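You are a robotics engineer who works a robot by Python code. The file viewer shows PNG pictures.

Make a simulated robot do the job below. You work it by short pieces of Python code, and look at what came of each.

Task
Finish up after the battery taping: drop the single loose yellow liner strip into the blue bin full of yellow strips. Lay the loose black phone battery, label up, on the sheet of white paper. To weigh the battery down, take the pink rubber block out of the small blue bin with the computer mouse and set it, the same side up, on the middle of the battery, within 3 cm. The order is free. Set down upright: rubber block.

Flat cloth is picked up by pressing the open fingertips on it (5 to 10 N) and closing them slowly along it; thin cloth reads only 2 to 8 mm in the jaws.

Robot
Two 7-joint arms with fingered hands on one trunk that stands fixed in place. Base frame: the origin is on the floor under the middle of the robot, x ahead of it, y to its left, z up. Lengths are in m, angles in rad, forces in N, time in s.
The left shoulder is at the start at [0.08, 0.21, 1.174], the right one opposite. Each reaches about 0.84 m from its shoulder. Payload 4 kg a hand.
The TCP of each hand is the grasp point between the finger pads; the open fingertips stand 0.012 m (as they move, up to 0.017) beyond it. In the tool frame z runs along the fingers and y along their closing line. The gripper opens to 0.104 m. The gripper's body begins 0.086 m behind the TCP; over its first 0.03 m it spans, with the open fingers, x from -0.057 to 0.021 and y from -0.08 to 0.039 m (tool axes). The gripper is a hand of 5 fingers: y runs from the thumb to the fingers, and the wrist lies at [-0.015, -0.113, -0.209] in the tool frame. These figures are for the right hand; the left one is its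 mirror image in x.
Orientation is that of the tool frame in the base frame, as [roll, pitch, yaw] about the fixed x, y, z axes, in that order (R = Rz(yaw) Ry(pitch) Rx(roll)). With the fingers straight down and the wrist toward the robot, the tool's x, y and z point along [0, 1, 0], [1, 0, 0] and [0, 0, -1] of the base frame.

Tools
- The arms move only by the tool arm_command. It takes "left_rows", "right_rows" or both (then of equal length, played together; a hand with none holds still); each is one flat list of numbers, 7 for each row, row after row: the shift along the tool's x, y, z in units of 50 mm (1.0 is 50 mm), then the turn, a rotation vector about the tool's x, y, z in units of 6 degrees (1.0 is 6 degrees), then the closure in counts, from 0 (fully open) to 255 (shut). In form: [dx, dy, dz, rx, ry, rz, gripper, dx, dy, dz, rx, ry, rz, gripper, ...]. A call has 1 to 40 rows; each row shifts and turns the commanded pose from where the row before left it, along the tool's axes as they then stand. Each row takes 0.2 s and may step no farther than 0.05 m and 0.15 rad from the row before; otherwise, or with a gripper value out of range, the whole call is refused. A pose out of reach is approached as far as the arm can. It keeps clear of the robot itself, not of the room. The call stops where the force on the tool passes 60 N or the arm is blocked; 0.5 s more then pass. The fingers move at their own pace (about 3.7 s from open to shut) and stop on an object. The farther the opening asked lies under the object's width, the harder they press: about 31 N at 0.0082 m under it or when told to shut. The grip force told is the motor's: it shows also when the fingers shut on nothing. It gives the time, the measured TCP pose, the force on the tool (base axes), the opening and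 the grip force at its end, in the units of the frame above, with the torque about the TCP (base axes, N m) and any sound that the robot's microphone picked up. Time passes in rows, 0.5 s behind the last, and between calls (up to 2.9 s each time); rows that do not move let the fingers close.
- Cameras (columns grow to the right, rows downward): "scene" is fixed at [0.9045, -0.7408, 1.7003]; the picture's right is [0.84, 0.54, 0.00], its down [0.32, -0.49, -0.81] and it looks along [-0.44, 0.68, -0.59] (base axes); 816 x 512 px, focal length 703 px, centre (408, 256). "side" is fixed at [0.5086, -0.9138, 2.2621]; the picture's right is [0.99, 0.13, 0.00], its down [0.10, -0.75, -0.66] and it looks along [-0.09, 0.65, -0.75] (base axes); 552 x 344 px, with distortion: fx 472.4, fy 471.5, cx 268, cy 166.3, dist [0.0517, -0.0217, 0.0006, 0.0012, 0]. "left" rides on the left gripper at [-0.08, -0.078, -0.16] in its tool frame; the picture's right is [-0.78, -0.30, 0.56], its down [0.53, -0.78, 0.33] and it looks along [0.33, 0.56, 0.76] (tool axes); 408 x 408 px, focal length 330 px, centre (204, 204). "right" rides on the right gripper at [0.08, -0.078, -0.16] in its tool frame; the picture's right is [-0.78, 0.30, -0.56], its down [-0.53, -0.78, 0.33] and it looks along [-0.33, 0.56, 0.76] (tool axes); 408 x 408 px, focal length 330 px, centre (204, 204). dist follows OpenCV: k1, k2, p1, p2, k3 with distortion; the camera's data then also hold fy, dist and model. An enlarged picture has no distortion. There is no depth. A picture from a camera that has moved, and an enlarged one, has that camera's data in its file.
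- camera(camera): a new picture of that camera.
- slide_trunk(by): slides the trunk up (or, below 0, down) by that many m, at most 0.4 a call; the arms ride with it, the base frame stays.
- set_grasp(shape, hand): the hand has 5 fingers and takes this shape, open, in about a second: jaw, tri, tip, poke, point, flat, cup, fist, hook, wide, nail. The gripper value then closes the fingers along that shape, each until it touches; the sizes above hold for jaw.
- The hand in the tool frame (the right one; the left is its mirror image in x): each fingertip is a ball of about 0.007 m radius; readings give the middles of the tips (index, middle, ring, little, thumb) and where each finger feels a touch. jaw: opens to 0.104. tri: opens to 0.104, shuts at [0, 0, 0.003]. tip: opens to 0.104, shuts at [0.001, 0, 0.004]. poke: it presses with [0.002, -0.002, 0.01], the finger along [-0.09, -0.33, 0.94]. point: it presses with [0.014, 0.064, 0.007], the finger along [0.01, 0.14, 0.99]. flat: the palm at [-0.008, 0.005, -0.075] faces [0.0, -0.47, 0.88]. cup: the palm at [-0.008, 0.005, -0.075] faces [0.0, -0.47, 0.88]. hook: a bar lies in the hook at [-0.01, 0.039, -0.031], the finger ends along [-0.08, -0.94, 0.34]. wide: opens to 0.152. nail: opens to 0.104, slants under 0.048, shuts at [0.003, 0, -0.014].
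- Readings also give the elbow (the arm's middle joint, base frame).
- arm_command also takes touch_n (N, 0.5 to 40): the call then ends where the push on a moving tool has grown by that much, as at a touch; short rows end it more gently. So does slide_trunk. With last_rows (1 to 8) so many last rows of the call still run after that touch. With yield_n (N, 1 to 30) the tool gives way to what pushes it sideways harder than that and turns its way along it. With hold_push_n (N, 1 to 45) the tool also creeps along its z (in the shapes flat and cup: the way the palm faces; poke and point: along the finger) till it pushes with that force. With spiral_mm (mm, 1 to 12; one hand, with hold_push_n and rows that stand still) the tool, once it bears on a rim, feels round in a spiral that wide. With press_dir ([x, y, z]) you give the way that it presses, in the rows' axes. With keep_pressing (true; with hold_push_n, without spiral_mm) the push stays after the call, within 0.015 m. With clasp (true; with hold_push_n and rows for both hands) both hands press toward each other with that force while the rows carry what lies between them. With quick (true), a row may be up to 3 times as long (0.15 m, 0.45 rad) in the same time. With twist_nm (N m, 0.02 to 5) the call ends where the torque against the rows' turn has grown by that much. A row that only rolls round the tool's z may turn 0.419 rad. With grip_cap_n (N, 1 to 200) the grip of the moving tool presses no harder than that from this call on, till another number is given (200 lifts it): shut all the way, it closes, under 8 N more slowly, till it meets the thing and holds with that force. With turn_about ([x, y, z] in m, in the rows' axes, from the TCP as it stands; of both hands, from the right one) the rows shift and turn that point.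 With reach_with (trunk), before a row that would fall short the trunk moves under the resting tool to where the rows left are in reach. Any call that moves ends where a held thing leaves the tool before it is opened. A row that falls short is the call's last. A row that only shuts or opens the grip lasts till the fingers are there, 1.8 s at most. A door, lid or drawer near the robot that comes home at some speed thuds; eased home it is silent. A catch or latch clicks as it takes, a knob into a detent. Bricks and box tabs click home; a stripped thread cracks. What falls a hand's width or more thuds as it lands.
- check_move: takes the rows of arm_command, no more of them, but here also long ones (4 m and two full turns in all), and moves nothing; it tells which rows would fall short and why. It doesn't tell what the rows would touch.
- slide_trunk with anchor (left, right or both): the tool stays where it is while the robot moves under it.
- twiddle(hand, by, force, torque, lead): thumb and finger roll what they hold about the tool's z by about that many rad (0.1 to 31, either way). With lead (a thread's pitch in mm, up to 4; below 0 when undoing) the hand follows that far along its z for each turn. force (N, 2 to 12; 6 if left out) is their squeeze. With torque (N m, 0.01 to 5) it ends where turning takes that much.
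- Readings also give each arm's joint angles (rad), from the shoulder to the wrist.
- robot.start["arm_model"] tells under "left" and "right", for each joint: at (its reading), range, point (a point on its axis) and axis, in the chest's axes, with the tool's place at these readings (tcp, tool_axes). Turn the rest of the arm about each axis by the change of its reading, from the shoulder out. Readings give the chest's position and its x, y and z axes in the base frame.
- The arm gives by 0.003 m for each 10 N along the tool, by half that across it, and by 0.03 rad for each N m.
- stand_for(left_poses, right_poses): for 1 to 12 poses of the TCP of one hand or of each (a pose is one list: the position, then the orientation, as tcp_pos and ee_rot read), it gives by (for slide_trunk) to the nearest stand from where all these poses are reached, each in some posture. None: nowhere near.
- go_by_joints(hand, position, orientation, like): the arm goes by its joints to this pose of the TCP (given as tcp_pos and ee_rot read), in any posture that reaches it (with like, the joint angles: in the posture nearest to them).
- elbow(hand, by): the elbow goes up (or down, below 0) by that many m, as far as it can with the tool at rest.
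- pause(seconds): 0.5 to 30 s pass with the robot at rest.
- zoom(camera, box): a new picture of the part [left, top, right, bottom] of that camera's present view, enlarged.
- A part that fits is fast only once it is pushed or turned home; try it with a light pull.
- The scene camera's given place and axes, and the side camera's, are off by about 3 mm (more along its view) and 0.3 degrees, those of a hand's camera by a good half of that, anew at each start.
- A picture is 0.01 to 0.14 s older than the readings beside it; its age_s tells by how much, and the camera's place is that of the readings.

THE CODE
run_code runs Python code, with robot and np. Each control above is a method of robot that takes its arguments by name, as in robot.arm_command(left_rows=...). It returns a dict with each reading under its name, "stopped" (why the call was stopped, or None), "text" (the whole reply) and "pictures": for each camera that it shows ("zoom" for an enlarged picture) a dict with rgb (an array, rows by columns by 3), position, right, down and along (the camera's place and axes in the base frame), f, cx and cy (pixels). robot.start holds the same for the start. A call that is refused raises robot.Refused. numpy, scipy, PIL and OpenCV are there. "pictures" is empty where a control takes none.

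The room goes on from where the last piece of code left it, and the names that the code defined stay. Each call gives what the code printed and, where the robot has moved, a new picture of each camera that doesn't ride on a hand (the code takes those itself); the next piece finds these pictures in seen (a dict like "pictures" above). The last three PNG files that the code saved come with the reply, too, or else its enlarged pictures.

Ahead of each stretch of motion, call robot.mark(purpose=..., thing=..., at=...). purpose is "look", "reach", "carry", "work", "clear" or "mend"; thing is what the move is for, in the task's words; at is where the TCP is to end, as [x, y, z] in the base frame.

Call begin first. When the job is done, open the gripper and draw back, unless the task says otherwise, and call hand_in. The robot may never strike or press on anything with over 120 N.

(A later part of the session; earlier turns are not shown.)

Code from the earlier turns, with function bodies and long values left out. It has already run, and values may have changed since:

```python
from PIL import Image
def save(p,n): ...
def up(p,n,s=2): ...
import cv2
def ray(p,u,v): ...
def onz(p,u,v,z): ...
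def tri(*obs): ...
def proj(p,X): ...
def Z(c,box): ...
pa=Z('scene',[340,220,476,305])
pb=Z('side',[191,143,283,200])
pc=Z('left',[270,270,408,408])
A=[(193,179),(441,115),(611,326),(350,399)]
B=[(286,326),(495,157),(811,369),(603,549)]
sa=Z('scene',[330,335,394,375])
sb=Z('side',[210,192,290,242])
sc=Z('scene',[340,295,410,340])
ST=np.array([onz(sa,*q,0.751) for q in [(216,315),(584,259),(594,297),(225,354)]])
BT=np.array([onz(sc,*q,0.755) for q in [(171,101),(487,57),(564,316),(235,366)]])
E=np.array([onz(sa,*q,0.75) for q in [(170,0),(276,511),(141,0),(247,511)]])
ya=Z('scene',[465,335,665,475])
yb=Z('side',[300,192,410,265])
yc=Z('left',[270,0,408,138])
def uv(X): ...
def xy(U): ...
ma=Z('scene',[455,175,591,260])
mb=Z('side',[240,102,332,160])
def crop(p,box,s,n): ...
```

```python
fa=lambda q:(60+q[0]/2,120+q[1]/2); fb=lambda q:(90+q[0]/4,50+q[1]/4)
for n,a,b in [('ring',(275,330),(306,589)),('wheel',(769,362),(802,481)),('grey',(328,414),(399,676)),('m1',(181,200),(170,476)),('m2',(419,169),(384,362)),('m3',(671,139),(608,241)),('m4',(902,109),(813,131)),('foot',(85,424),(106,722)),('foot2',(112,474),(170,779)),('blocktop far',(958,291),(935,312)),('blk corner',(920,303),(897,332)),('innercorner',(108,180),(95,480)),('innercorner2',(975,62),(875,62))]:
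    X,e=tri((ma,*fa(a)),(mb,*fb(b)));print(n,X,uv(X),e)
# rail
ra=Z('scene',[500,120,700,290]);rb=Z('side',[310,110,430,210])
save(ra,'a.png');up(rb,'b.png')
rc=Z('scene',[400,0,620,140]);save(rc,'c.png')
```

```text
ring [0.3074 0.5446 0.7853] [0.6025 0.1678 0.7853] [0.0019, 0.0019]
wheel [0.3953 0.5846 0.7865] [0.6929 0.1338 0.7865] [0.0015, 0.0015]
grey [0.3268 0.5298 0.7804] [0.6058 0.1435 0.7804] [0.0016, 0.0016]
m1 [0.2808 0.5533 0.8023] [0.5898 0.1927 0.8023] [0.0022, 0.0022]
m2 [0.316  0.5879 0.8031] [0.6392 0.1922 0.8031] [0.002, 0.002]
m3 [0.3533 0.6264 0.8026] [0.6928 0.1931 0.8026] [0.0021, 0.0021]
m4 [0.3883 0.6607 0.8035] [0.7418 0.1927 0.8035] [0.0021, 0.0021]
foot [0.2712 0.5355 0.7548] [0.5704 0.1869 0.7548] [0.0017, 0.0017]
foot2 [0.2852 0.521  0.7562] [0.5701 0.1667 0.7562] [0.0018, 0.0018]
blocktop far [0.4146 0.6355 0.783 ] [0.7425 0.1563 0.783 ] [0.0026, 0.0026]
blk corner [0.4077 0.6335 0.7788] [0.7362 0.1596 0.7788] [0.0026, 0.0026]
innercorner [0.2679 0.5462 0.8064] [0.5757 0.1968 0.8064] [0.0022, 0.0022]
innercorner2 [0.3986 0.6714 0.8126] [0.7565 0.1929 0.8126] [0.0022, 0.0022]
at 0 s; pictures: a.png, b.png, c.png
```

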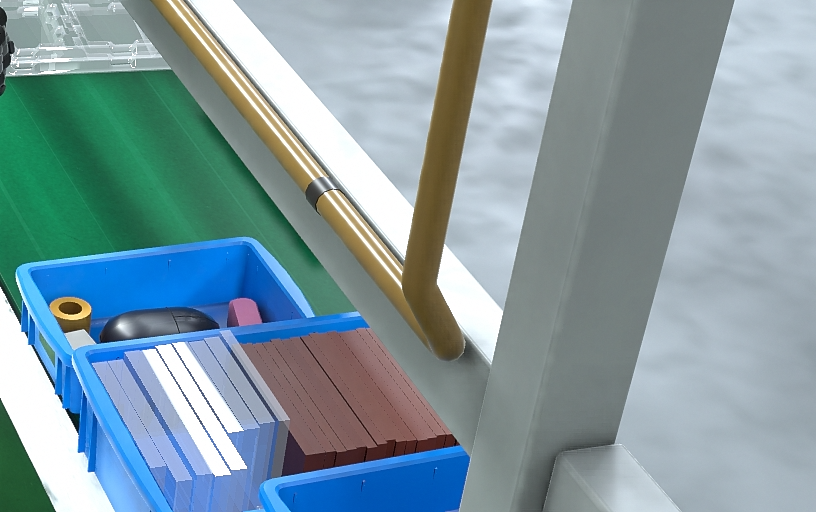

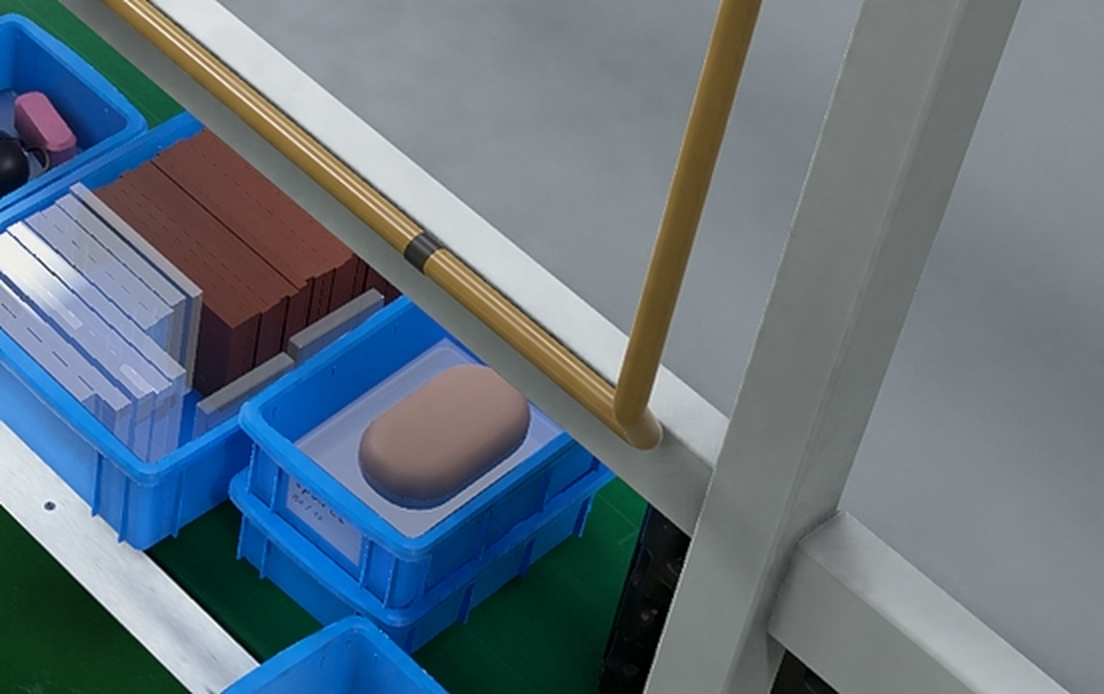

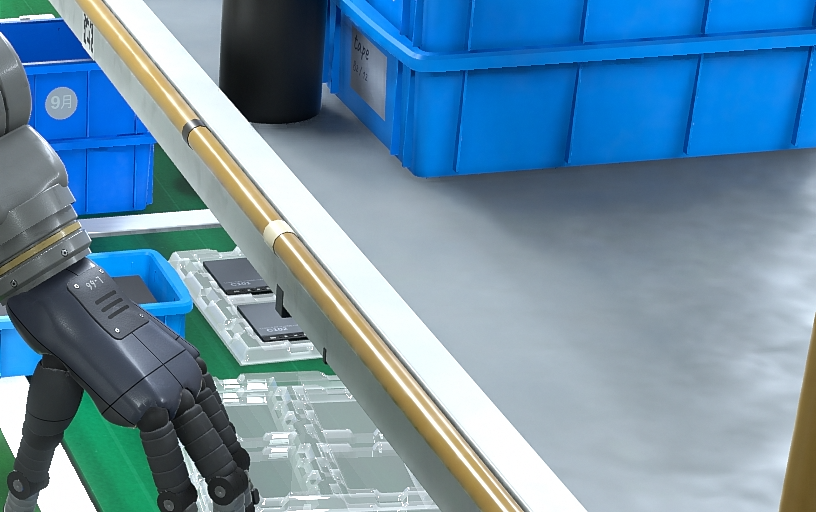

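```python
for n,a,b in [('clip',(322,192),(424,250)),('elbow',(447,345),(643,432)),('elbow2',(419,287),(630,410)),('beam r front top',(558,455),(800,540)),('beam r back top',(620,444),(843,511))]:
    X,e=tri((ra,*a),(rb,b[0]/2,b[1]/2));print(n,X,uv(X),e)
# lines along v: intersect in (u,z)
def lineuz(o1,o2):
    rs=[]
    for p,a,b in (o1,o2):
        o,d=ray(p,a,b);rs.append((uv(o)[[0,2]],uv(d)[[0,2]]))
    t=np.linalg.solve(np.c_[rs[0][1],-rs[1][1]],rs[1][0]-rs[0][0]);return rs[0][0]+t[0]*rs[0][1]
print('lower edge',lineuz((ra,172,70),(rb,60/2,0)),lineuz((ra,457,442),(rb,690/2,538/2)),lineuz((ra,360,314),(rb,402/2,294/2)))
print('top back edge',lineuz((ra,233,0),(rb,218/2,0)),lineuz((ra,503,308),(rb,728/2,418/2)))
print('pipe',lineuz((ra,172,0),(rb,125/2,0)))
for z in (0.78,0.785):
  print([uv(onz(mb,*fb(q),z)) for q in [(897,335),(915,317),(955,308),(985,322),(1080,450),(1055,478),(1025,490),(1000,478)]])
print('rim',[uv(onz(mb,*fb(q),0.812)) for q in [(105,480),(870,72),(1272,415),(510,852),(1060,215),(1130,210),(1335,410),(900,632)]])
print('mouse',[uv(onz(mb,*fb(q),0.77)) for q in [(925,515),(470,710),(1000,530),(760,430),(930,600)]])
print(uv([0.08,0.21,1.174]),uv([0.08,-0.21,1.174]),uv(robot.start['left_tcp_pos']),uv(robot.start['right_tcp_pos']))
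za=Z('scene',[340,0,500,170]);save(za,'a.png')
zb=Z('scene',[120,160,360,420]);save(zb,'b.png')
zc=Z('side',[170,45,300,135]);up(zc,'c.png')
```

```text
clip [0.6271 0.1298 1.1918] [ 0.5352 -0.3517  1.1918] [0.0016, 0.0016]
elbow [0.7224 0.033  1.1933] [ 0.5342 -0.4875  1.1933] [0.0013, 0.0013]
elbow2 [0.7106 0.0137 1.2286] [ 0.5122 -0.4928  1.2286] [0.0008, 0.0008]
beam r front top [ 0.786  -0.0175  1.1926] [ 0.5434 -0.5682  1.1926] [0.0014, 0.0014]
beam r back top [ 0.8047 -0.      1.1942] [ 0.569  -0.5691  1.1942] [0.0008, 0.0008]
lower edge [0.7421 0.8858] [0.6005 1.0701] [0.6067 1.0627]
top back edge [0.6202 1.1349] [0.5832 1.1777]
pipe [0.572  1.1483]
[array([0.738 , 0.1593, 0.78  ]), array([0.7439, 0.1611, 0.78  ]), array([0.7515, 0.1584, 0.78  ]), array([0.7536, 0.152 , 0.78  ]), array([0.7457, 0.1145, 0.78  ]), array([0.7372, 0.1115, 0.78  ]), array([0.7307, 0.1125, 0.78  ]), array([0.729 , 0.1178, 0.78  ])]
[array([0.7346, 0.1554, 0.785 ]), array([0.7404, 0.1571, 0.785 ]), array([0.748 , 0.1545, 0.785 ]), array([0.7501, 0.1481, 0.785 ]), array([0.7422, 0.1107, 0.785 ]), array([0.7338, 0.1078, 0.785 ]), array([0.7273, 0.1087, 0.785 ]), array([0.7256, 0.114 , 0.785 ])]
rim [array([0.5763, 0.1923, 0.812 ]), array([0.7572, 0.1929, 0.812 ]), array([0.7575, 0.0759, 0.812 ]), array([0.5776, 0.0732, 0.812 ]), array([0.7607, 0.1408, 0.812 ]), array([0.772 , 0.1339, 0.812 ]), array([0.7675, 0.0699, 0.812 ]), array([0.6675, 0.0739, 0.812 ])]
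mouse [array([0.7184, 0.1262, 0.77  ]), array([0.619 , 0.1376, 0.77  ]), array([0.727 , 0.1146, 0.77  ]), array([0.708 , 0.1628, 0.77  ]), array([0.7048, 0.1083, 0.77  ])]
[0.2051 0.0919 1.174 ] [-0.0919 -0.2051  1.174 ] [0.4251 0.0472 1.0641] [ 0.0975 -0.5242  1.0769]
at 0 s; pictures: a.png, b.png, c.png
```

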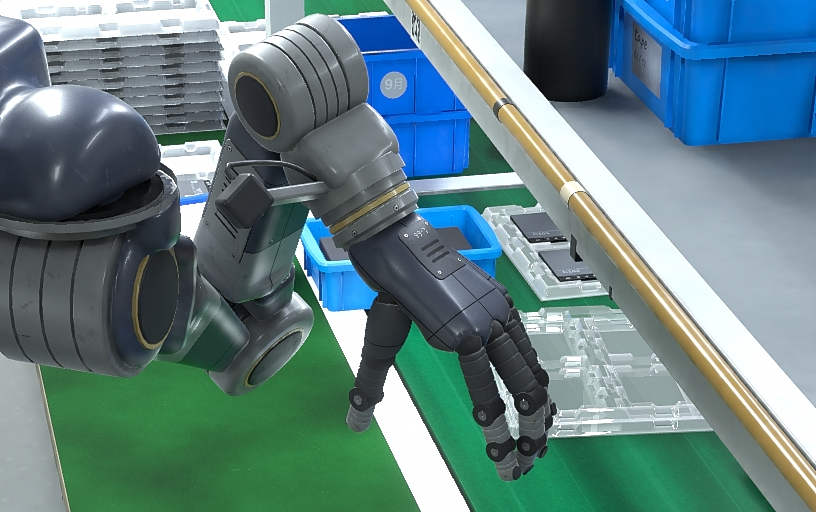

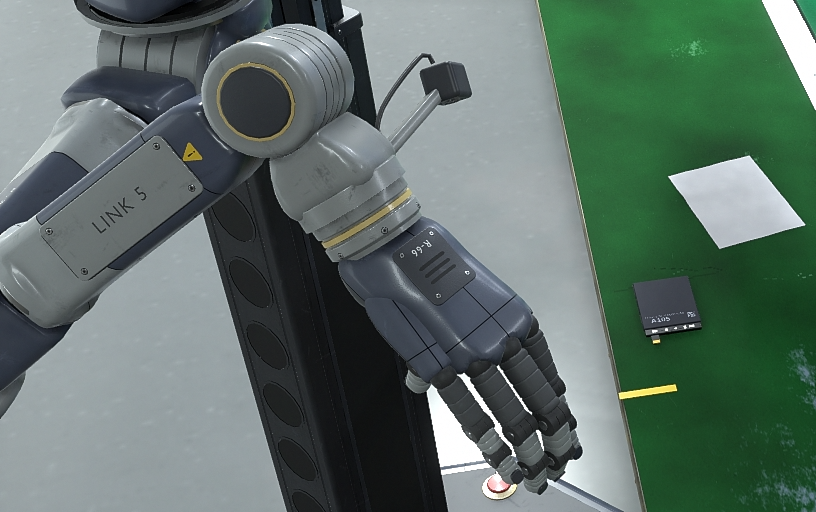

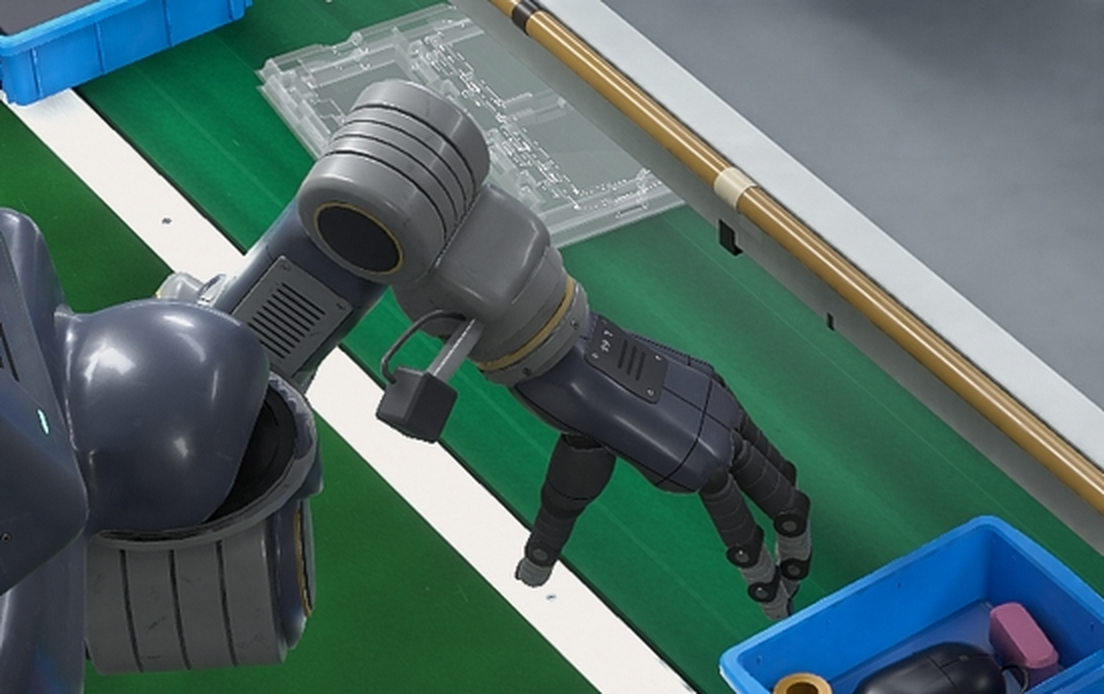

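```python
from scipy.spatial.transform import Rotation as Rot, Slerp
from scipy.optimize import least_squares
def onu(p,a,b,u0):
    o,d=ray(p,a,b);o=uv(o);d=uv(d);return o+d*(u0-o[0])/d[0]
print('rail lower',onu(ra,172,70,.543),onu(ra,457,442,.543),onu(rb,30,0,.543),onu(rb,345,269,.543))
print('tag',onu(zc,737/2,255/2,.543),onu(za,579,262,.543))
print('post',uv(onz(ya,448,505,0.75)),uv(onz(yb,678/2,628/2,0.77)),uv(onz(yb,822/2,642/2,0.752)))
print('big bin', [ (uv(tri((ra,*a),(rb,b[0]/2,b[1]/2))[0])) for a,b in [((222,331),(70,187)),((305,456),(233,329))]])
AM=robot.start['arm_model']
def fk(hand,q,chest=None):
    m=AM[hand];R=np.eye(3);t=np.zeros(3);pts=[]
    c=np.array(robot.start['chest position'] if chest is None else chest)
    for i in range(7):
        p=np.array(m['point'][i]);a=np.array(m['axis'][i]);a=a/np.linalg.norm(a)
        pts.append(R@p+t+c)
        Ri=Rot.from_rotvec(a*(q[i]-m['at'][i])).as_matrix()
        t=R@(p-Ri@p)+t;R=R@Ri
    return R@np.array(m['tcp'])+t+c,R@np.array(m['tool_axes']).T,np.array(pts)
def Rdown(deg,tilt_y=0,tilt_x=0):
    a=np.radians(deg);y=np.array([np.cos(a),np.sin(a),0]);z=np.array([0,0,-1.]);x=np.cross(y,z)
    return np.c_[x,y,z]@Rot.from_euler('y',tilt_y,degrees=True).as_matrix()@Rot.from_euler('x',tilt_x,degrees=True).as_matrix()
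def rpy(R): return Rot.from_matrix(R).as_euler('xyz')
def ik(hand,p,R,q0,chest=None,w=0.002):
    rg=np.array(AM[hand]['range'])
    def f(q):
        P,Q,_=fk(hand,q,chest);return np.r_[P-p,0.3*Rot.from_matrix(Q@R.T).as_rotvec(),w*(q-q0)]
    s=least_squares(f,np.clip(q0,rg[:,0]+1e-3,rg[:,1]-1e-3),bounds=(rg[:,0],rg[:,1]))
    return s.x,np.linalg.norm(s.fun[:6])
state=dict(robot.start)
def pose(hand,s=None):
    s=s or state
    return np.array(s[hand+'_tcp_pos']),Rot.from_euler('xyz',s[hand+'_ee_rot']).as_matrix()
def rows_from(p,R,poses):
    out=[]
    for P,Q,g in poses:
        out+=list(R.T@(P-p)/0.05)+list(Rot.from_matrix(R.T@Q).as_rotvec()/np.radians(6))+[float(g)]
        p,R=P,Q
    return [float(x) for x in out]
def line(p,R,P,Q,g,step=0.04,ang=0.13,n=None):
    P=np.array(P,float)
    n=n or max(1,int(np.ceil(max(np.linalg.norm(P-p)/step,Rot.from_matrix(R.T@Q).magnitude()/ang))))
    sl=Slerp([0,1],Rot.from_matrix([R,Q]))
    return [(p+(P-p)*i/n,sl(i/n).as_matrix(),g) for i in range(1,n+1)]
def chk(hand,wps):
    p,R=pose(hand);p0,R0_=p,R
    r=robot.check_move(**{hand+'_rows':rows_from(p,R,[(np.array(P,float),Q,0) for P,Q in wps])});return r
for h,d in [('left',-45),('right',-45),('right',135)]:
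    r=chk(h,[([0.305,0.035,0.85],Rdown(d)),([0.305,0.035,0.745],Rdown(d)),([0.305,0.035,0.86],Rdown(d)),([0.66,0.1,0.85],Rdown(0 if h=='left' else 45))]);print(h,d,r['text'])
for h,d in [('left',45),('right',45)]:
    r=chk(h,[([0.245,0.147,0.85],Rdown(d)),([0.245,0.147,0.76],Rdown(d)),([0.245,0.147,0.8],Rdown(d)),([0.203,0.346,0.8],Rdown(57)),([0.203,0.346,0.76],Rdown(57))]);print(h,d,r['text'])
print(r)
```

```text
rail lower [ 0.543  -0.1289  1.1447] [ 0.543  -0.495   1.1448] [ 0.543  -0.0901  1.1522] [ 0.543  -0.5197  1.1473]
tag [0.543  0.1402 1.1462] [0.543  0.1379 1.14  ]
post [ 0.5335 -0.5221  0.75  ] [ 0.5235 -0.532   0.77  ] [ 0.5726 -0.5639  0.752 ]
big bin [array([0.6698, 0.0309, 0.8428]), array([ 0.6775, -0.1103,  0.8321])]
left -45 left hand would fall short: row 1, 2, 3, 4 (row 1: the arm would meet the robot's body; short by 0.306 m and 0.663 rad; another posture of the arm reaches the last pose; with reach_with the robot looks for a place from which the rows are in reach)
left fingertips at the last pose, as now bent (base frame): [[0.717, 0.094, 0.849], [0.718, 0.111, 0.848], [0.719, 0.128, 0.852], [0.716, 0.143, 0.871], [0.6, 0.1, 0.85]]
right -45 every row is in reach
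right fingertips at the last pose, as now bent (base frame): [[0.696, 0.145, 0.848], [0.709, 0.134, 0.847], [0.721, 0.122, 0.851], [0.73, 0.11, 0.87], [0.617, 0.058, 0.849]]
right 135 every row is in reach
right fingertips at the last pose, as now bent (base frame): [[0.696, 0.145, 0.848], [0.709, 0.134, 0.847], [0.721, 0.122, 0.851], [0.73, 0.11, 0.87], [0.617, 0.058, 0.849]]
left 45 left hand would fall short: row 1, 2, 3, 4, 5 (row 1: the arm would meet the robot's body; short by 0.251 m and 0.698 rad; another posture of the arm reaches the last pose; with reach_with the robot looks for a place from which the rows are in reach)
left fingertips at the last pose, as now bent (base frame): [[0.239, 0.391, 0.758], [0.225, 0.401, 0.757], [0.211, 0.411, 0.761], [0.197, 0.417, 0.78], [0.17, 0.296, 0.759]]
right 45 every row is in reach
right fingertips at the last pose, as now bent (base frame): [[0.229, 0.398, 0.757], [0.244, 0.39, 0.756], [0.258, 0.381, 0.76], [0.269, 0.371, 0.779], [0.17, 0.297, 0.758]]
{'stopped': None, 'text': 'every row is in reach\nright fingertips at the last pose, as now bent (base frame): [[0.229, 0.398, 0.757], [0.244, 0.39, 0.756], [0.258, 0.381, 0.76], [0.269, 0.371, 0.779], [0.17, 0.297, 0.758]]', 'every row is in reach': '', 'right fingertips at the last pose, as now bent (base frame)': [[0.229, 0.398, 0.757], [0.244, 0.39, 0.756], [0.258, 0.381, 0.76], [0.269, 0.371, 0.779], [0.17, 0.297, 0.758]], 'pictures': {}}
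at 0 s; pictures: scene, side
```

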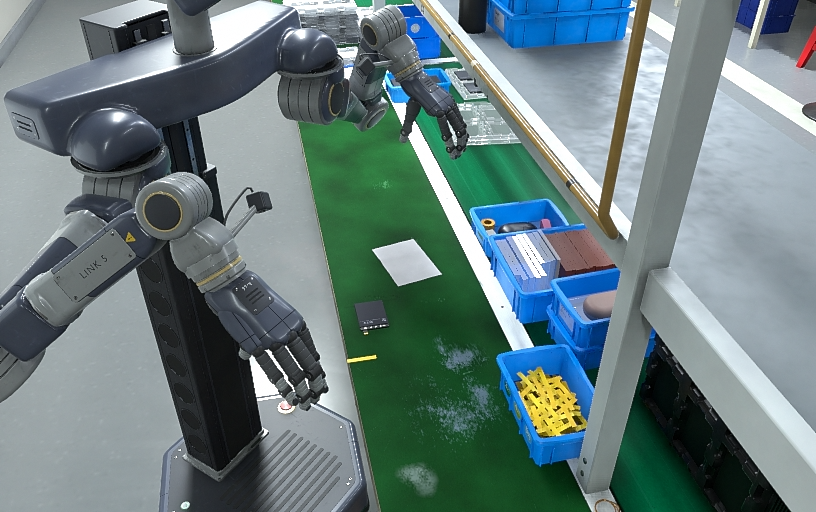

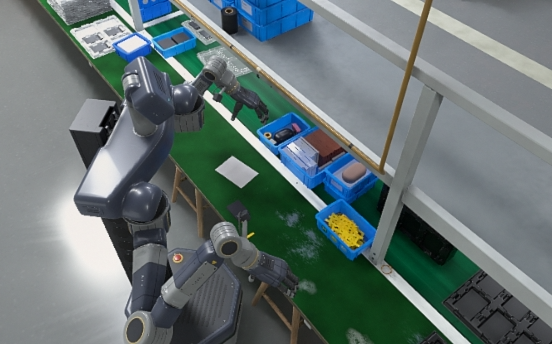

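```python
def sim(hand,wps,q=None,chest=None,verbose=True):
    q=np.array(state[hand+'_joint angles']) if q is None else q
    chest=state['chest position'] if chest is None else chest
    p,R,_=fk(hand,q,chest)
    for P,Q in wps:
        for a,b,_ in line(p,R,P,Q,0):
            q,e=ik(hand,a,b,q,chest)
        p,R=np.array(P,float),Q
        pts=fk(hand,q,chest)[2]
        if verbose: print(np.round(q,2),round(e,4),'elbow uv',np.round(uv(pts[3]),3),'wrist uv',np.round(uv(pts[5]),3))
    return q
for d in (-45,135):
    print(d);sim('right',[([0.305,0.035,0.85],Rdown(d)),([0.305,0.035,0.745],Rdown(d)),([0.305,0.035,0.86],Rdown(d)),([0.66,0.1,0.85],Rdown(30 if d<0 else 45)),([0.245,0.147,0.76],Rdown(45)),([0.203,0.346,0.76],Rdown(57))])
for d,t in [(-45,0),(-45,20),(-45,30),(-45,40),(135,0),(135,-15)]:
    R=Rdown(d,t);print('---',d,t,uv(R[:,2]))
    w=[(xy([0.5,0.134,0.89]),R),(xy([0.72,0.134,0.86]),R),(xy([0.74,0.134,0.772]),R)]
    sim('left',w);print(chk('left',w)['text'].split('\n')[0])
```

```text
-45
[-0.27  1.33 -1.79  1.72  1.09 -2.01  2.8 ] 0.0 elbow uv [ 0.152 -0.365  1.107] wrist uv [ 0.225 -0.077  1.059]
[-0.31  1.15 -1.97  1.52  0.93 -1.79  2.81] 0.0 elbow uv [ 0.146 -0.347  1.06 ] wrist uv [ 0.225 -0.077  0.954]
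[-0.27  1.37 -1.79  1.73  1.13 -2.01  2.81] 0.0 elbow uv [ 0.155 -0.366  1.118] wrist uv [ 0.225 -0.077  1.069]
[-0.14  1.4  -1.73  0.63  1.37 -0.73  0.38] 0.0 elbow uv [ 0.132 -0.399  1.127] wrist uv [ 0.424 -0.381  1.059]
[-0.17  1.07 -2.    1.77  0.3  -1.22  1.56] 0.0 elbow uv [ 0.116 -0.373  1.038] wrist uv [ 0.164 -0.084  0.969]
[-0.84  1.15 -1.69  1.03  0.62 -0.96  1.25] 0.0 elbow uv [ 0.184 -0.209  1.055] wrist uv [0.28  0.063 0.969]
135
[ 0.36  0.98 -1.45  1.64  1.58 -1.44 -1.15] 0.0 elbow uv [-0.008 -0.439  1.006] wrist uv [ 0.255 -0.304  1.059]
[ 0.38  0.82 -1.59  1.45  1.46 -1.3  -1.37] 0.0 elbow uv [-0.024 -0.414  0.97 ] wrist uv [ 0.255 -0.304  0.954]
[ 0.36  1.01 -1.44  1.65  1.6  -1.45 -1.13] 0.0 elbow uv [-0.006 -0.442  1.011] wrist uv [ 0.255 -0.304  1.069]
[-0.15  1.27 -1.23  0.54  1.24 -0.84 -0.18] 0.0 elbow uv [ 0.125 -0.389  1.078] wrist uv [ 0.424 -0.411  1.059]
[ 0.01  0.63 -1.73  1.77  0.06 -1.31  1.08] 0.0 elbow uv [ 0.019 -0.345  0.933] wrist uv [ 0.164 -0.084  0.969]
[-0.86  0.95 -1.32  1.03  0.37 -1.05  1.04] 0.0 elbow uv [ 0.15  -0.207  0.996] wrist uv [0.28  0.063 0.969]
--- -45 0 [ 0.  0. -1.]
[-1.16 -0.73  2.12  1.75  1.39 -1.92 -1.21] 0.0 elbow uv [0.26  0.278 0.943] wrist uv [0.515 0.247 1.099]
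[-1.87 -1.15  2.4   0.6   1.31 -1.67 -1.62] 0.0011 elbow uv [0.435 0.231 1.039] wrist uv [0.734 0.247 1.069]
[-1.87 -1.15  1.96  0.42  1.71 -1.4  -1.79] 0.0202 elbow uv [0.435 0.236 1.045] wrist uv [0.73  0.246 0.985]
left hand would fall short: row 3 (row 3: joint 1, 2 at its end (1 is at the shoulder); short by 0.068 m and 0.0 rad; the last pose is in reach with the trunk moved by -0.05 m; with reach_with the robot looks for a place from which the rows are in reach)
--- -45 20 [ 0.342   0.     -0.9397]
[-0.91 -0.52  2.07  1.98  1.26 -1.82 -1.48] 0.0 elbow uv [0.204 0.234 0.909] wrist uv [0.443 0.247 1.092]
[-1.61 -0.97  2.24  1.07  1.36 -1.42 -1.66] 0.0 elbow uv [0.37  0.268 0.994] wrist uv [0.663 0.247 1.062]
[-1.72 -0.92  2.24  0.77  1.38 -1.26 -1.89] 0.0 elbow uv [0.382 0.243 0.983] wrist uv [0.683 0.247 0.974]
every row is in reach
--- -45 30 [ 0.5    0.    -0.866]
[-0.75 -0.35  2.03  2.07  1.18 -1.81 -1.69] 0.0 elbow uv [0.183 0.187 0.889] wrist uv [0.408 0.247 1.079]
[-1.51 -0.86  2.23  1.22  1.32 -1.31 -1.74] 0.0 elbow uv [0.339 0.267 0.969] wrist uv [0.628 0.247 1.049]
[-1.61 -0.81  2.23  0.94  1.35 -1.16 -1.98] 0.0 elbow uv [0.348 0.245 0.958] wrist uv [0.648 0.247 0.961]
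every row is in reach
--- -45 40 [ 0.6428  0.     -0.766 ]
[-0.6  -0.11  2.07  2.12  1.08 -1.86 -1.98] 0.0 elbow uv [0.183 0.111 0.875] wrist uv [0.377 0.247 1.06 ]
[-1.43 -0.74  2.23  1.34  1.29 -1.21 -1.87] 0.0 elbow uv [0.309 0.257 0.944] wrist uv [0.597 0.247 1.03 ]
[-1.53 -0.69  2.24  1.06  1.34 -1.06 -2.12] 0.0 elbow uv [0.317 0.237 0.935] wrist uv [0.617 0.247 0.942]
every row is in reach
--- 135 0 [ 0.  0. -1.]
[-1.39 -1.15  1.38  1.99  0.76 -2.01  2.53] 0.0588 elbow uv [0.346 0.33  1.055] wrist uv [0.475 0.059 1.067]
[-1.87 -1.15  1.81  1.18  0.54 -1.9   2.08] 0.0365 elbow uv [0.436 0.238 1.048] wrist uv [0.668 0.048 1.07 ]
[-1.87 -1.14  1.57  1.03  0.67 -1.62  2.18] 0.053 elbow uv [0.436 0.239 1.05 ] wrist uv [0.672 0.06  0.994]
left hand would fall short: row 1, 2, 3 (row 1: the arm would meet the robot's body; short by 0.162 m and 1.833 rad; another posture of the arm reaches the last pose; with reach_with the robot looks for a place from which the rows are in reach)
--- 135 -15 [ 0.2588 -0.     -0.9659]
[-1.35 -1.15  1.29  2.15  0.58 -2.01  2.72] 0.0371 elbow uv [0.336 0.337 1.057] wrist uv [0.427 0.051 1.071]
[-1.87 -1.15  1.72  1.25  0.48 -1.81  2.31] 0.0044 elbow uv [0.436 0.238 1.049] wrist uv [0.647 0.024 1.058]
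[-1.87 -1.07  1.57  1.1   0.48 -1.56  2.38] 0.0226 elbow uv [0.428 0.234 1.031] wrist uv [0.65  0.04  0.975]
left hand would fall short: row 1, 2, 3 (row 1: the arm would meet the robot's body; short by 0.172 m and 1.955 rad; another posture of the arm reaches the last pose; with reach_with the robot looks for a place from which the rows are in reach)
at 0 s; pictures: scene, side
```

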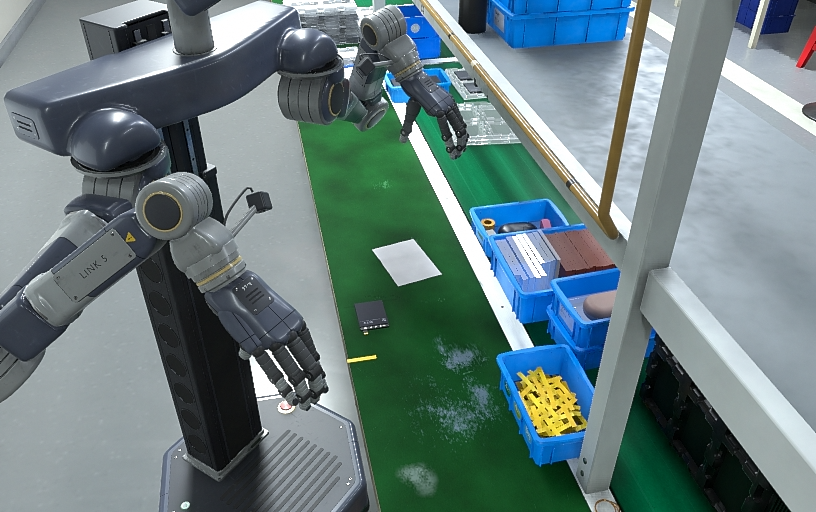

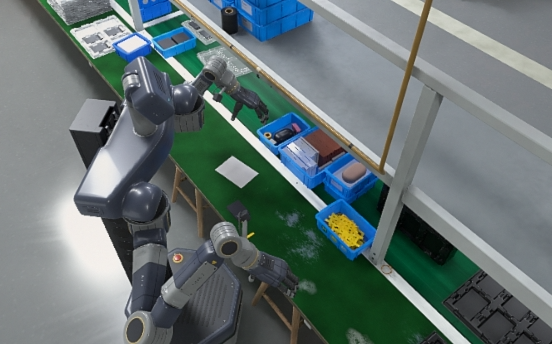

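```python
def show(r,hand):
    print('stopped:',r['stopped'])
    for l in r['text'].split('\n'):
        if not l.startswith('left' if hand=='right' else 'right'): print(l)
def upd(r):
    state.update({k:v for k,v in r.items() if k!='pictures'});return r
cmd={h:pose(h) for h in ('left','right')}
def smooth(p,R,wps,g0,g1=None,step=0.042,ang=0.125,blend=0.6):
    # flowing path through waypoints with eased ends and rounded corners
    g1=g0 if g1 is None else g1
    P=[np.array(p,float)]+[np.array(w[0],float) for w in wps];Q=[R]+[w[1] for w in wps]
    s=[0]
    for i in range(1,len(P)): s.append(s[-1]+max(1e-3,np.linalg.norm(P[i]-P[i-1])/step,Rot.from_matrix(Q[i-1].T@Q[i]).magnitude()/ang))
    s=np.array(s);P=np.array(P);sl=Slerp(s,Rot.from_matrix(Q));T=s[-1]
    n=int(np.ceil(T+1.4));w=np.ones(n);w[0]=0.5;w[-1]=0.35
    if n>2:w[-2]=0.75
    t=np.minimum(np.cumsum(w)/w.sum()*T,T);out=[]
    for k,x in enumerate(t):
        b=min(blend,x,T-x);xs=np.clip(np.linspace(x-b,x+b,7),0,T)
        pp=np.array([np.interp(xs,s,P[:,j]).mean() for j in range(3)])
        out.append((pp,sl(xs).mean().as_matrix(),g1))
    return out
def go(hand,poses,frm=None,**kw):
    p,R=frm or cmd[hand]
    r=upd(robot.arm_command(**{hand+'_rows':rows_from(p,R,poses)},**kw))
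    if r['stopped'] or 'hold_push_n' in kw: cmd[hand]=pose(hand)
    else: cmd[hand]=(poses[-1][0],poses[-1][1])
    show(r,hand);return r
Rs=Rdown(-45)
SC=np.array([0.3026,0.0335,0.75])
tgt=SC-Rs[:,0]*0.003+np.array([0,0,0.035])
ps=smooth(*cmd['right'],[(tgt+[0.005,-0.02,0.05],Rs),(tgt,Rs)],203)
c=robot.check_move(right_rows=rows_from(*cmd['right'],ps));print(len(ps),c['text'])
if c['text'].startswith('every'):
    robot.mark(purpose='reach',thing='loose yellow liner strip',at=[float(tgt[0]),float(tgt[1]),0.745])
    upd(robot.set_grasp(shape='nail',hand='right'));print(state['right_fingertips'])
    go('right',ps)
    R1=robot.camera(camera='right')['pictures']['right'];up(R1,'r.png')
    s1=Z('scene',[300,300,436,385]);save(s1,'a.png')
```

```text
13 every row is in reach
right fingertips at the last pose, as now bent (base frame): [[0.345, -0.005, 0.782], [0.333, -0.018, 0.781], [0.321, -0.03, 0.785], [0.309, -0.039, 0.804], [0.258, 0.074, 0.783]]
[[0.0014, 0.0578, 0.0036], [-0.0096, -0.0039, -0.0422], [-0.0251, -0.0074, -0.0513], [-0.0371, -0.0089, -0.0549], [-0.0007, -0.0594, 0.0018]]
stopped: None
time: 4.6
right_tcp_pos: [0.2988, 0.0315, 0.7862]
right_ee_rot: [3.136, 0.002, 0.785]
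right_force: [0.0, -0.1, 0.0]
right_ft_torque: [0.0, 0.01, 0.02]
right_opening: 0.0219
right_gripper_force: 0.0
right_shape: nail
right_fingertips: [[0.0035, 0.0182, -0.0145], [-0.0089, -0.0047, -0.0471], [-0.0247, -0.0069, -0.0548], [-0.0357, -0.008, -0.062], [0.0029, -0.0191, -0.0148]]
right_joint angles: [-0.335, 1.316, -2.011, 1.641, 1.098, -1.798, 2.897]
right_elbow: [0.3632, -0.1329, 1.1076]
right joints allow a turn about the tool's z of: [0.349, -6.283]
trunk travel left (down, up): [-0.549, 0.291]
chest position: [0.0021, 0.0011, 1.1745]
chest axes: [[1.0, 0.0, -0.0015], [0.0, 1.0, -0.0015], [0.0015, 0.0015, 1.0]]
at 5 s; pictures: scene, side, r.png, a.png
```

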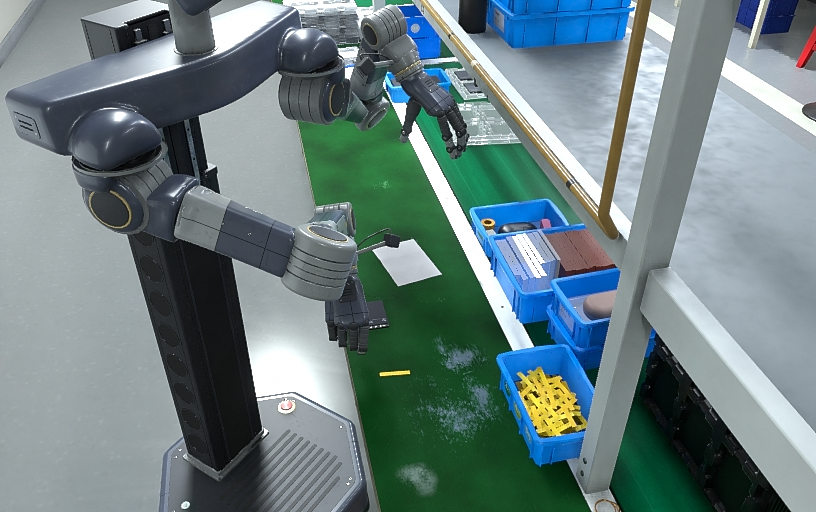

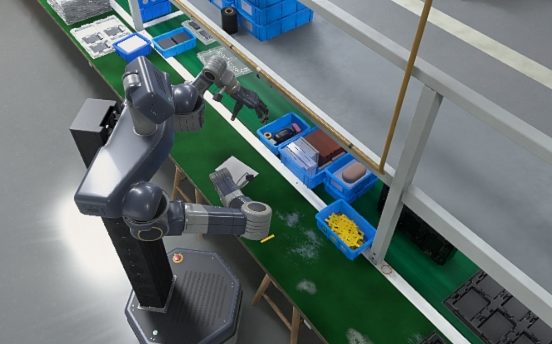

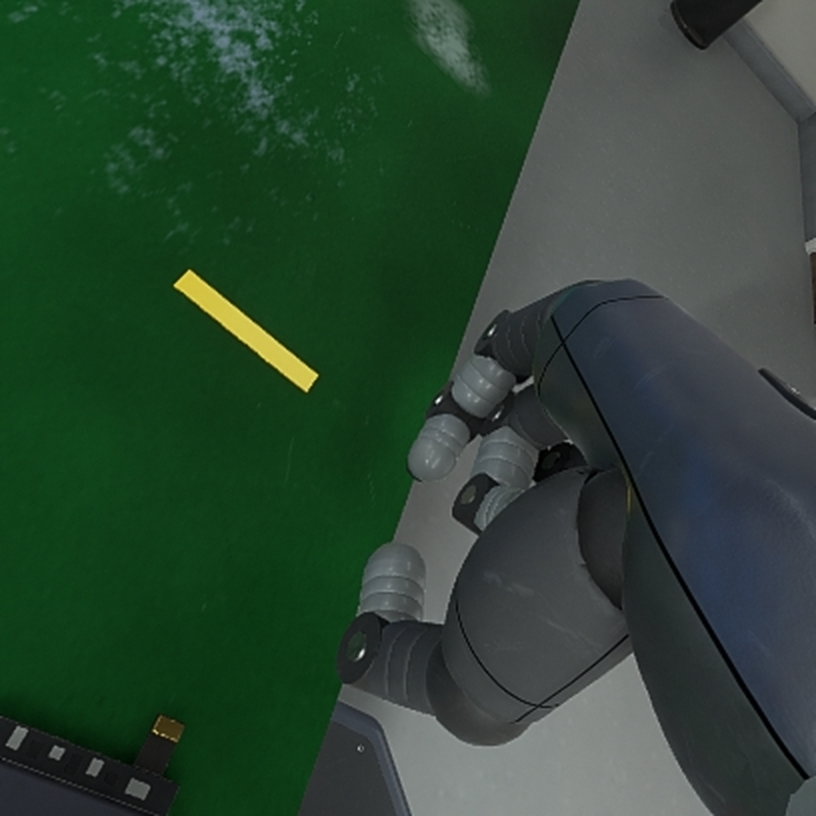

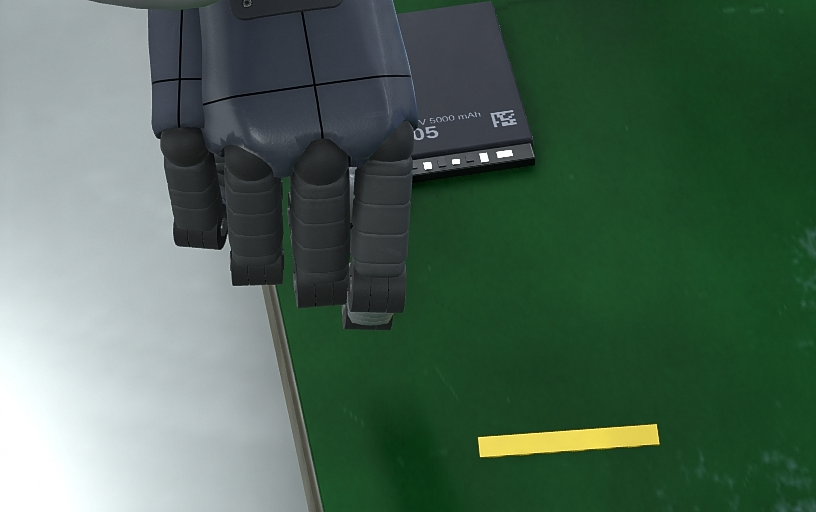

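```python
def yellow(p,z=0.7505,roi=None):
    a=p['rgb'].astype(int);m=((a[...,0]>140)&(a[...,1]>130)&(a[...,0]-a[...,2]>60)).astype(np.uint8)
    n,lab,st,_=cv2.connectedComponentsWithStats(m)
    if n<2: return None
    k=1+np.argmax(st[1:,4]);c=max(cv2.findContours((lab==k).astype(np.uint8),cv2.RETR_EXTERNAL,cv2.CHAIN_APPROX_NONE)[0],key=len)[:,0]
    W=np.array([onz(p,x+.5,y+.5,z)[:2] for x,y in c])*1000
    (cx,cy),(w,h),an=cv2.minAreaRect(W.astype(np.float32))
    if w<h:w,h,an=h,w,an+90
    return np.round([cx,cy,w,h,an%180],2)
s2=Z('scene',[330,330,466,415]);r2=Z('right',[70,110,180,220]);d2=Z('side',[225,210,317,267])
for p in (s1,R1,s2,r2,d2): print(yellow(p))
save(s2,'a.png');up(r2,'b.png')
print(onz(R1,156/2,714/2,0.754),onz(R1,184/2,725/2,0.754),onz(R1,178/2,786/2,0.754))
```

```text
[376.68  35.8   56.17   9.03  38.48]
[380.25  37.47  55.89   9.11  38.51]
[376.68  35.8   56.17   9.03  38.48]
[380.3   37.47  55.93   8.89  38.41]
[376.8   38.49  56.09   8.56  38.07]
[0.2777 0.0992 0.754 ] [0.2722 0.0934 0.754 ] [0.2594 0.0988 0.754 ]
at 5 s; pictures: a.png, b.png
```

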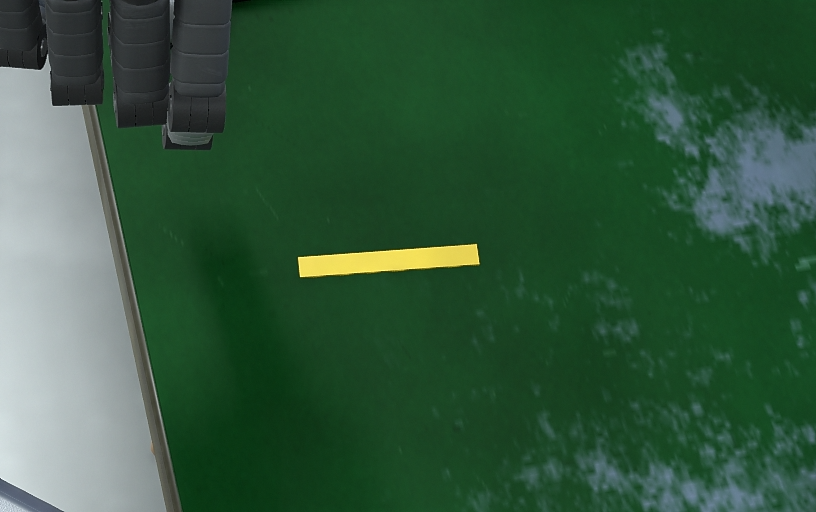

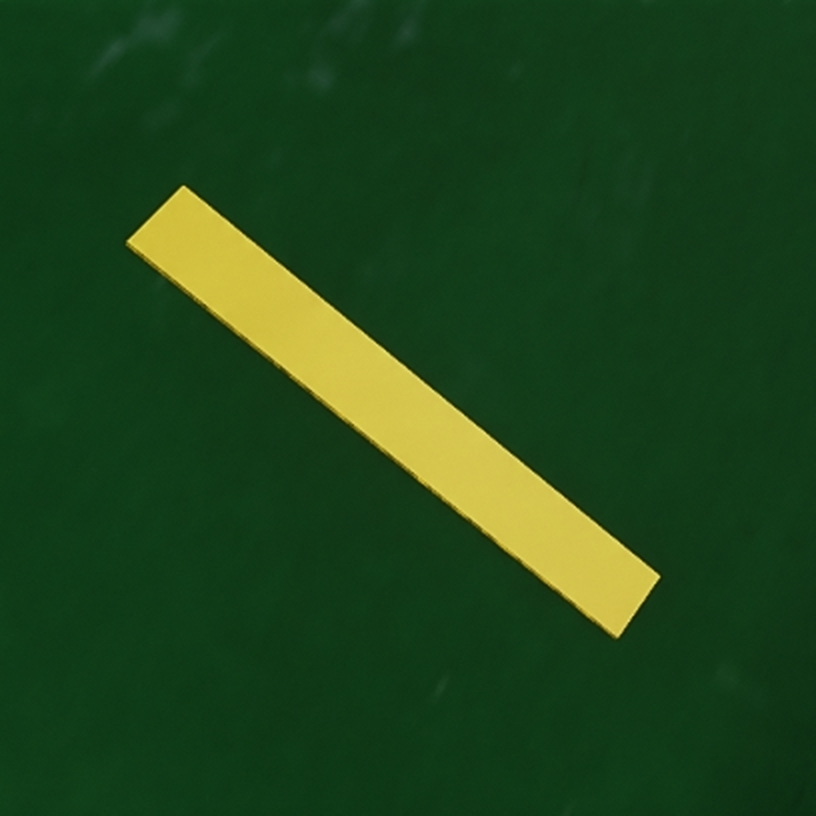

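```python
Rs=Rdown(-51.5)
SC=np.array([0.3787,0.0368,0.75])
tgt=SC-Rs[:,0]*0.003+np.array([0.001,0,0.004])
ps=smooth(*cmd['right'],[(tgt+[-0.008,0,0.018],Rs),(tgt,Rs)],211,step=0.03)
c=robot.check_move(right_rows=rows_from(*cmd['right'],ps+[(tgt-[0,0,0.012],Rs,211),(tgt+[0,0,0.04],Rs,211)]));print(len(ps),c['text'])
if c['text'].startswith('every'):
    robot.mark(purpose='reach',thing='loose yellow liner strip',at=[float(tgt[0]),float(tgt[1]),0.746])
    go('right',ps)
    R2=robot.camera(camera='right')['pictures']['right'];r3=Z('right',[130,180,270,320]);up(r3,'r.png')
    s3=Z('scene',[330,330,466,415]);save(s3,'a.png')
    print(yellow(r3),yellow(s3))
```

```text
5 every row is in reach
right fingertips at the last pose, as now bent (base frame): [[0.39, 0.023, 0.809], [0.367, 0.033, 0.841], [0.352, 0.025, 0.849], [0.343, 0.019, 0.856], [0.367, 0.052, 0.809]]
stopped: None
time: 6.1
right_tcp_pos: [0.3771, 0.0348, 0.7546]
right_ee_rot: [3.141, 0.001, 0.669]
right_force: [0.1, 0.0, -0.5]
right_ft_torque: [0.02, -0.01, 0.01]
right_opening: 0.0178
right_gripper_force: 0.0
right_shape: nail
right_fingertips: [[0.0024, 0.0159, -0.0135], [-0.0089, -0.0047, -0.0471], [-0.0241, -0.0072, -0.0562], [-0.0357, -0.008, -0.062], [0.0033, -0.0159, -0.016]]
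right_joint angles: [-0.29, 1.306, -2.033, 1.37, 1.098, -1.665, 2.73]
right_elbow: [0.3658, -0.1422, 1.103]
right joints allow a turn about the tool's z of: [0.698, -6.283]
trunk travel left (down, up): [-0.549, 0.291]
chest position: [0.0015, 0.002, 1.1729]
chest axes: [[1.0, 0.0, -0.0017], [0.0, 1.0, -0.0015], [0.0017, 0.0015, 1.0]]
[379.71  36.89  56.34   8.83  38.37] [392.54  48.38  15.72   9.    38.81]
at 6 s; pictures: scene, side, r.png, a.png
```

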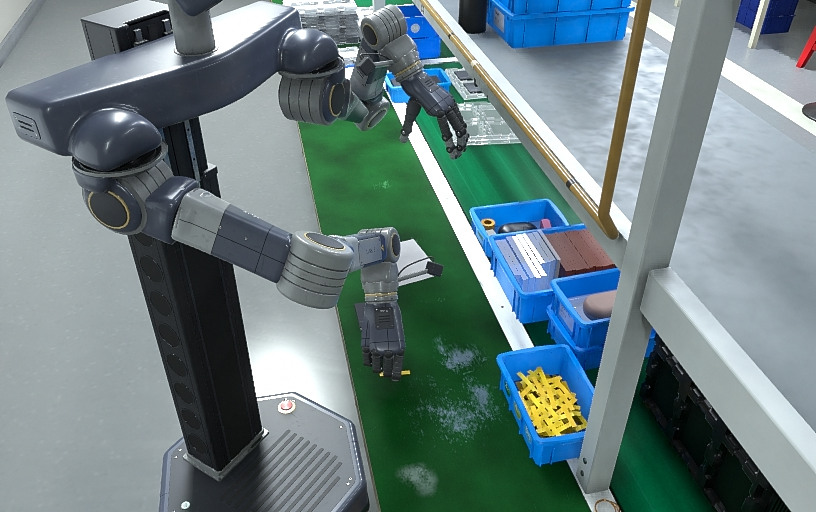

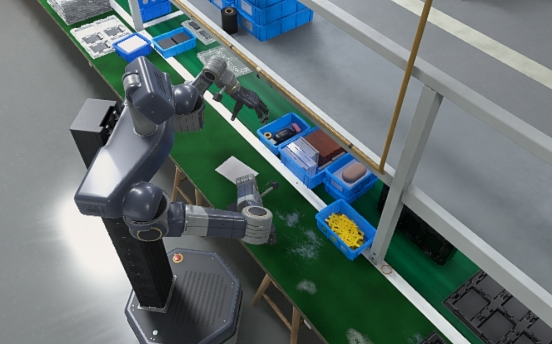

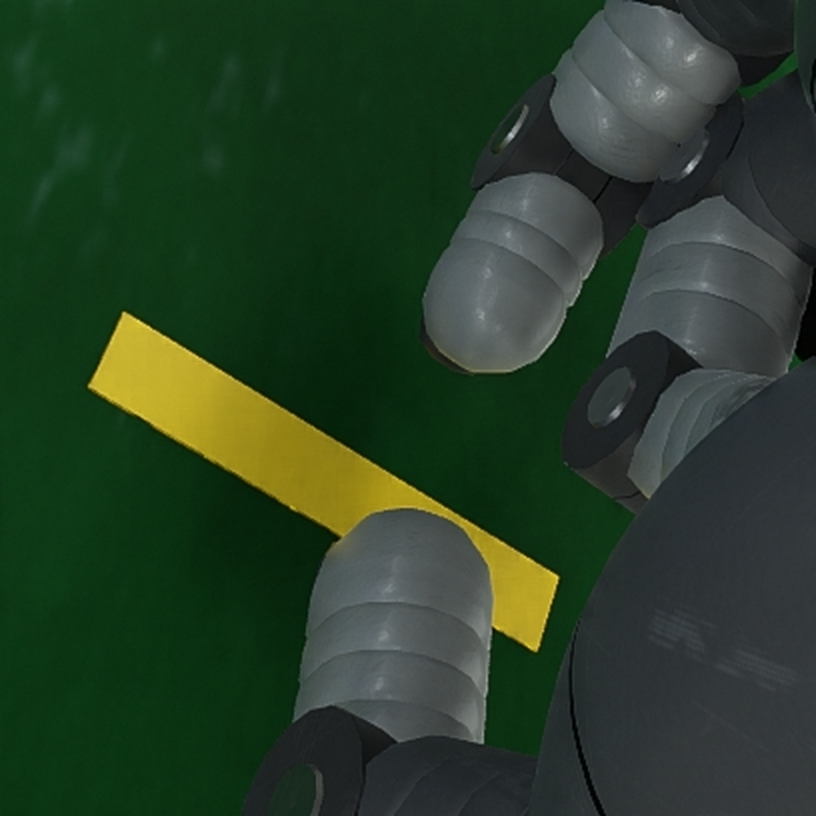

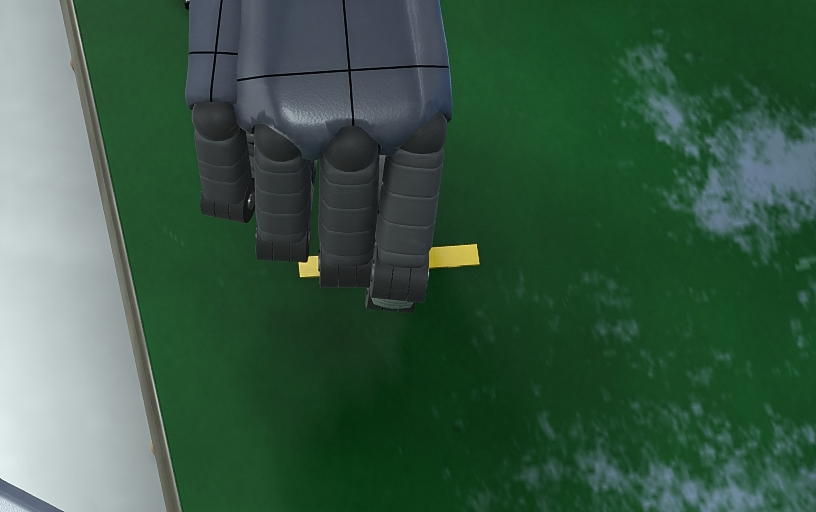

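```python
robot.mark(purpose='reach',thing='loose yellow liner strip',at=[0.3771,0.0348,0.743])
r=upd(robot.arm_command(right_rows=[0,0,0,0,0,0,211]*7,hold_push_n=3));show(r,'right')
r4=Z('right',[130,180,270,320]);up(r4,'a.png')
if r['right_force'][2]>1.5:
    r=upd(robot.arm_command(right_rows=[0,0,0,0,0,0,255]*6,hold_push_n=3,grip_cap_n=5));show(r,'right')
    r5=Z('right',[130,180,270,320]);up(r5,'b.png')
cmd['right']=pose('right')
```

```text
stopped: None
time: 7.9
right_tcp_pos: [0.3757, 0.0355, 0.7488]
right_ee_rot: [3.141, -0.001, 0.669]
right_force: [-0.4, 0.0, -0.1]
right_mean force: [0.04, 0.19, -0.04]
right_ft_torque: [-0.01, -0.01, 0.01]
right_opening: 0.0178
right_gripper_force: 0.0
right_shape: nail
right_fingertips: [[0.0024, 0.0159, -0.0135], [-0.0089, -0.0047, -0.0471], [-0.0241, -0.0072, -0.0562], [-0.0357, -0.008, -0.062], [0.0033, -0.0159, -0.016]]
right_joint angles: [-0.297, 1.292, -2.037, 1.353, 1.089, -1.655, 2.73]
right_elbow: [0.3612, -0.1411, 1.0984]
right joints allow a turn about the tool's z of: [0.698, -6.283]
trunk travel left (down, up): [-0.549, 0.291]
chest position: [0.0015, 0.0021, 1.1729]
chest axes: [[1.0, 0.0, -0.0017], [0.0, 1.0, -0.0015], [0.0017, 0.0015, 1.0]]
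at 8 s; pictures: scene, side, a.png
```

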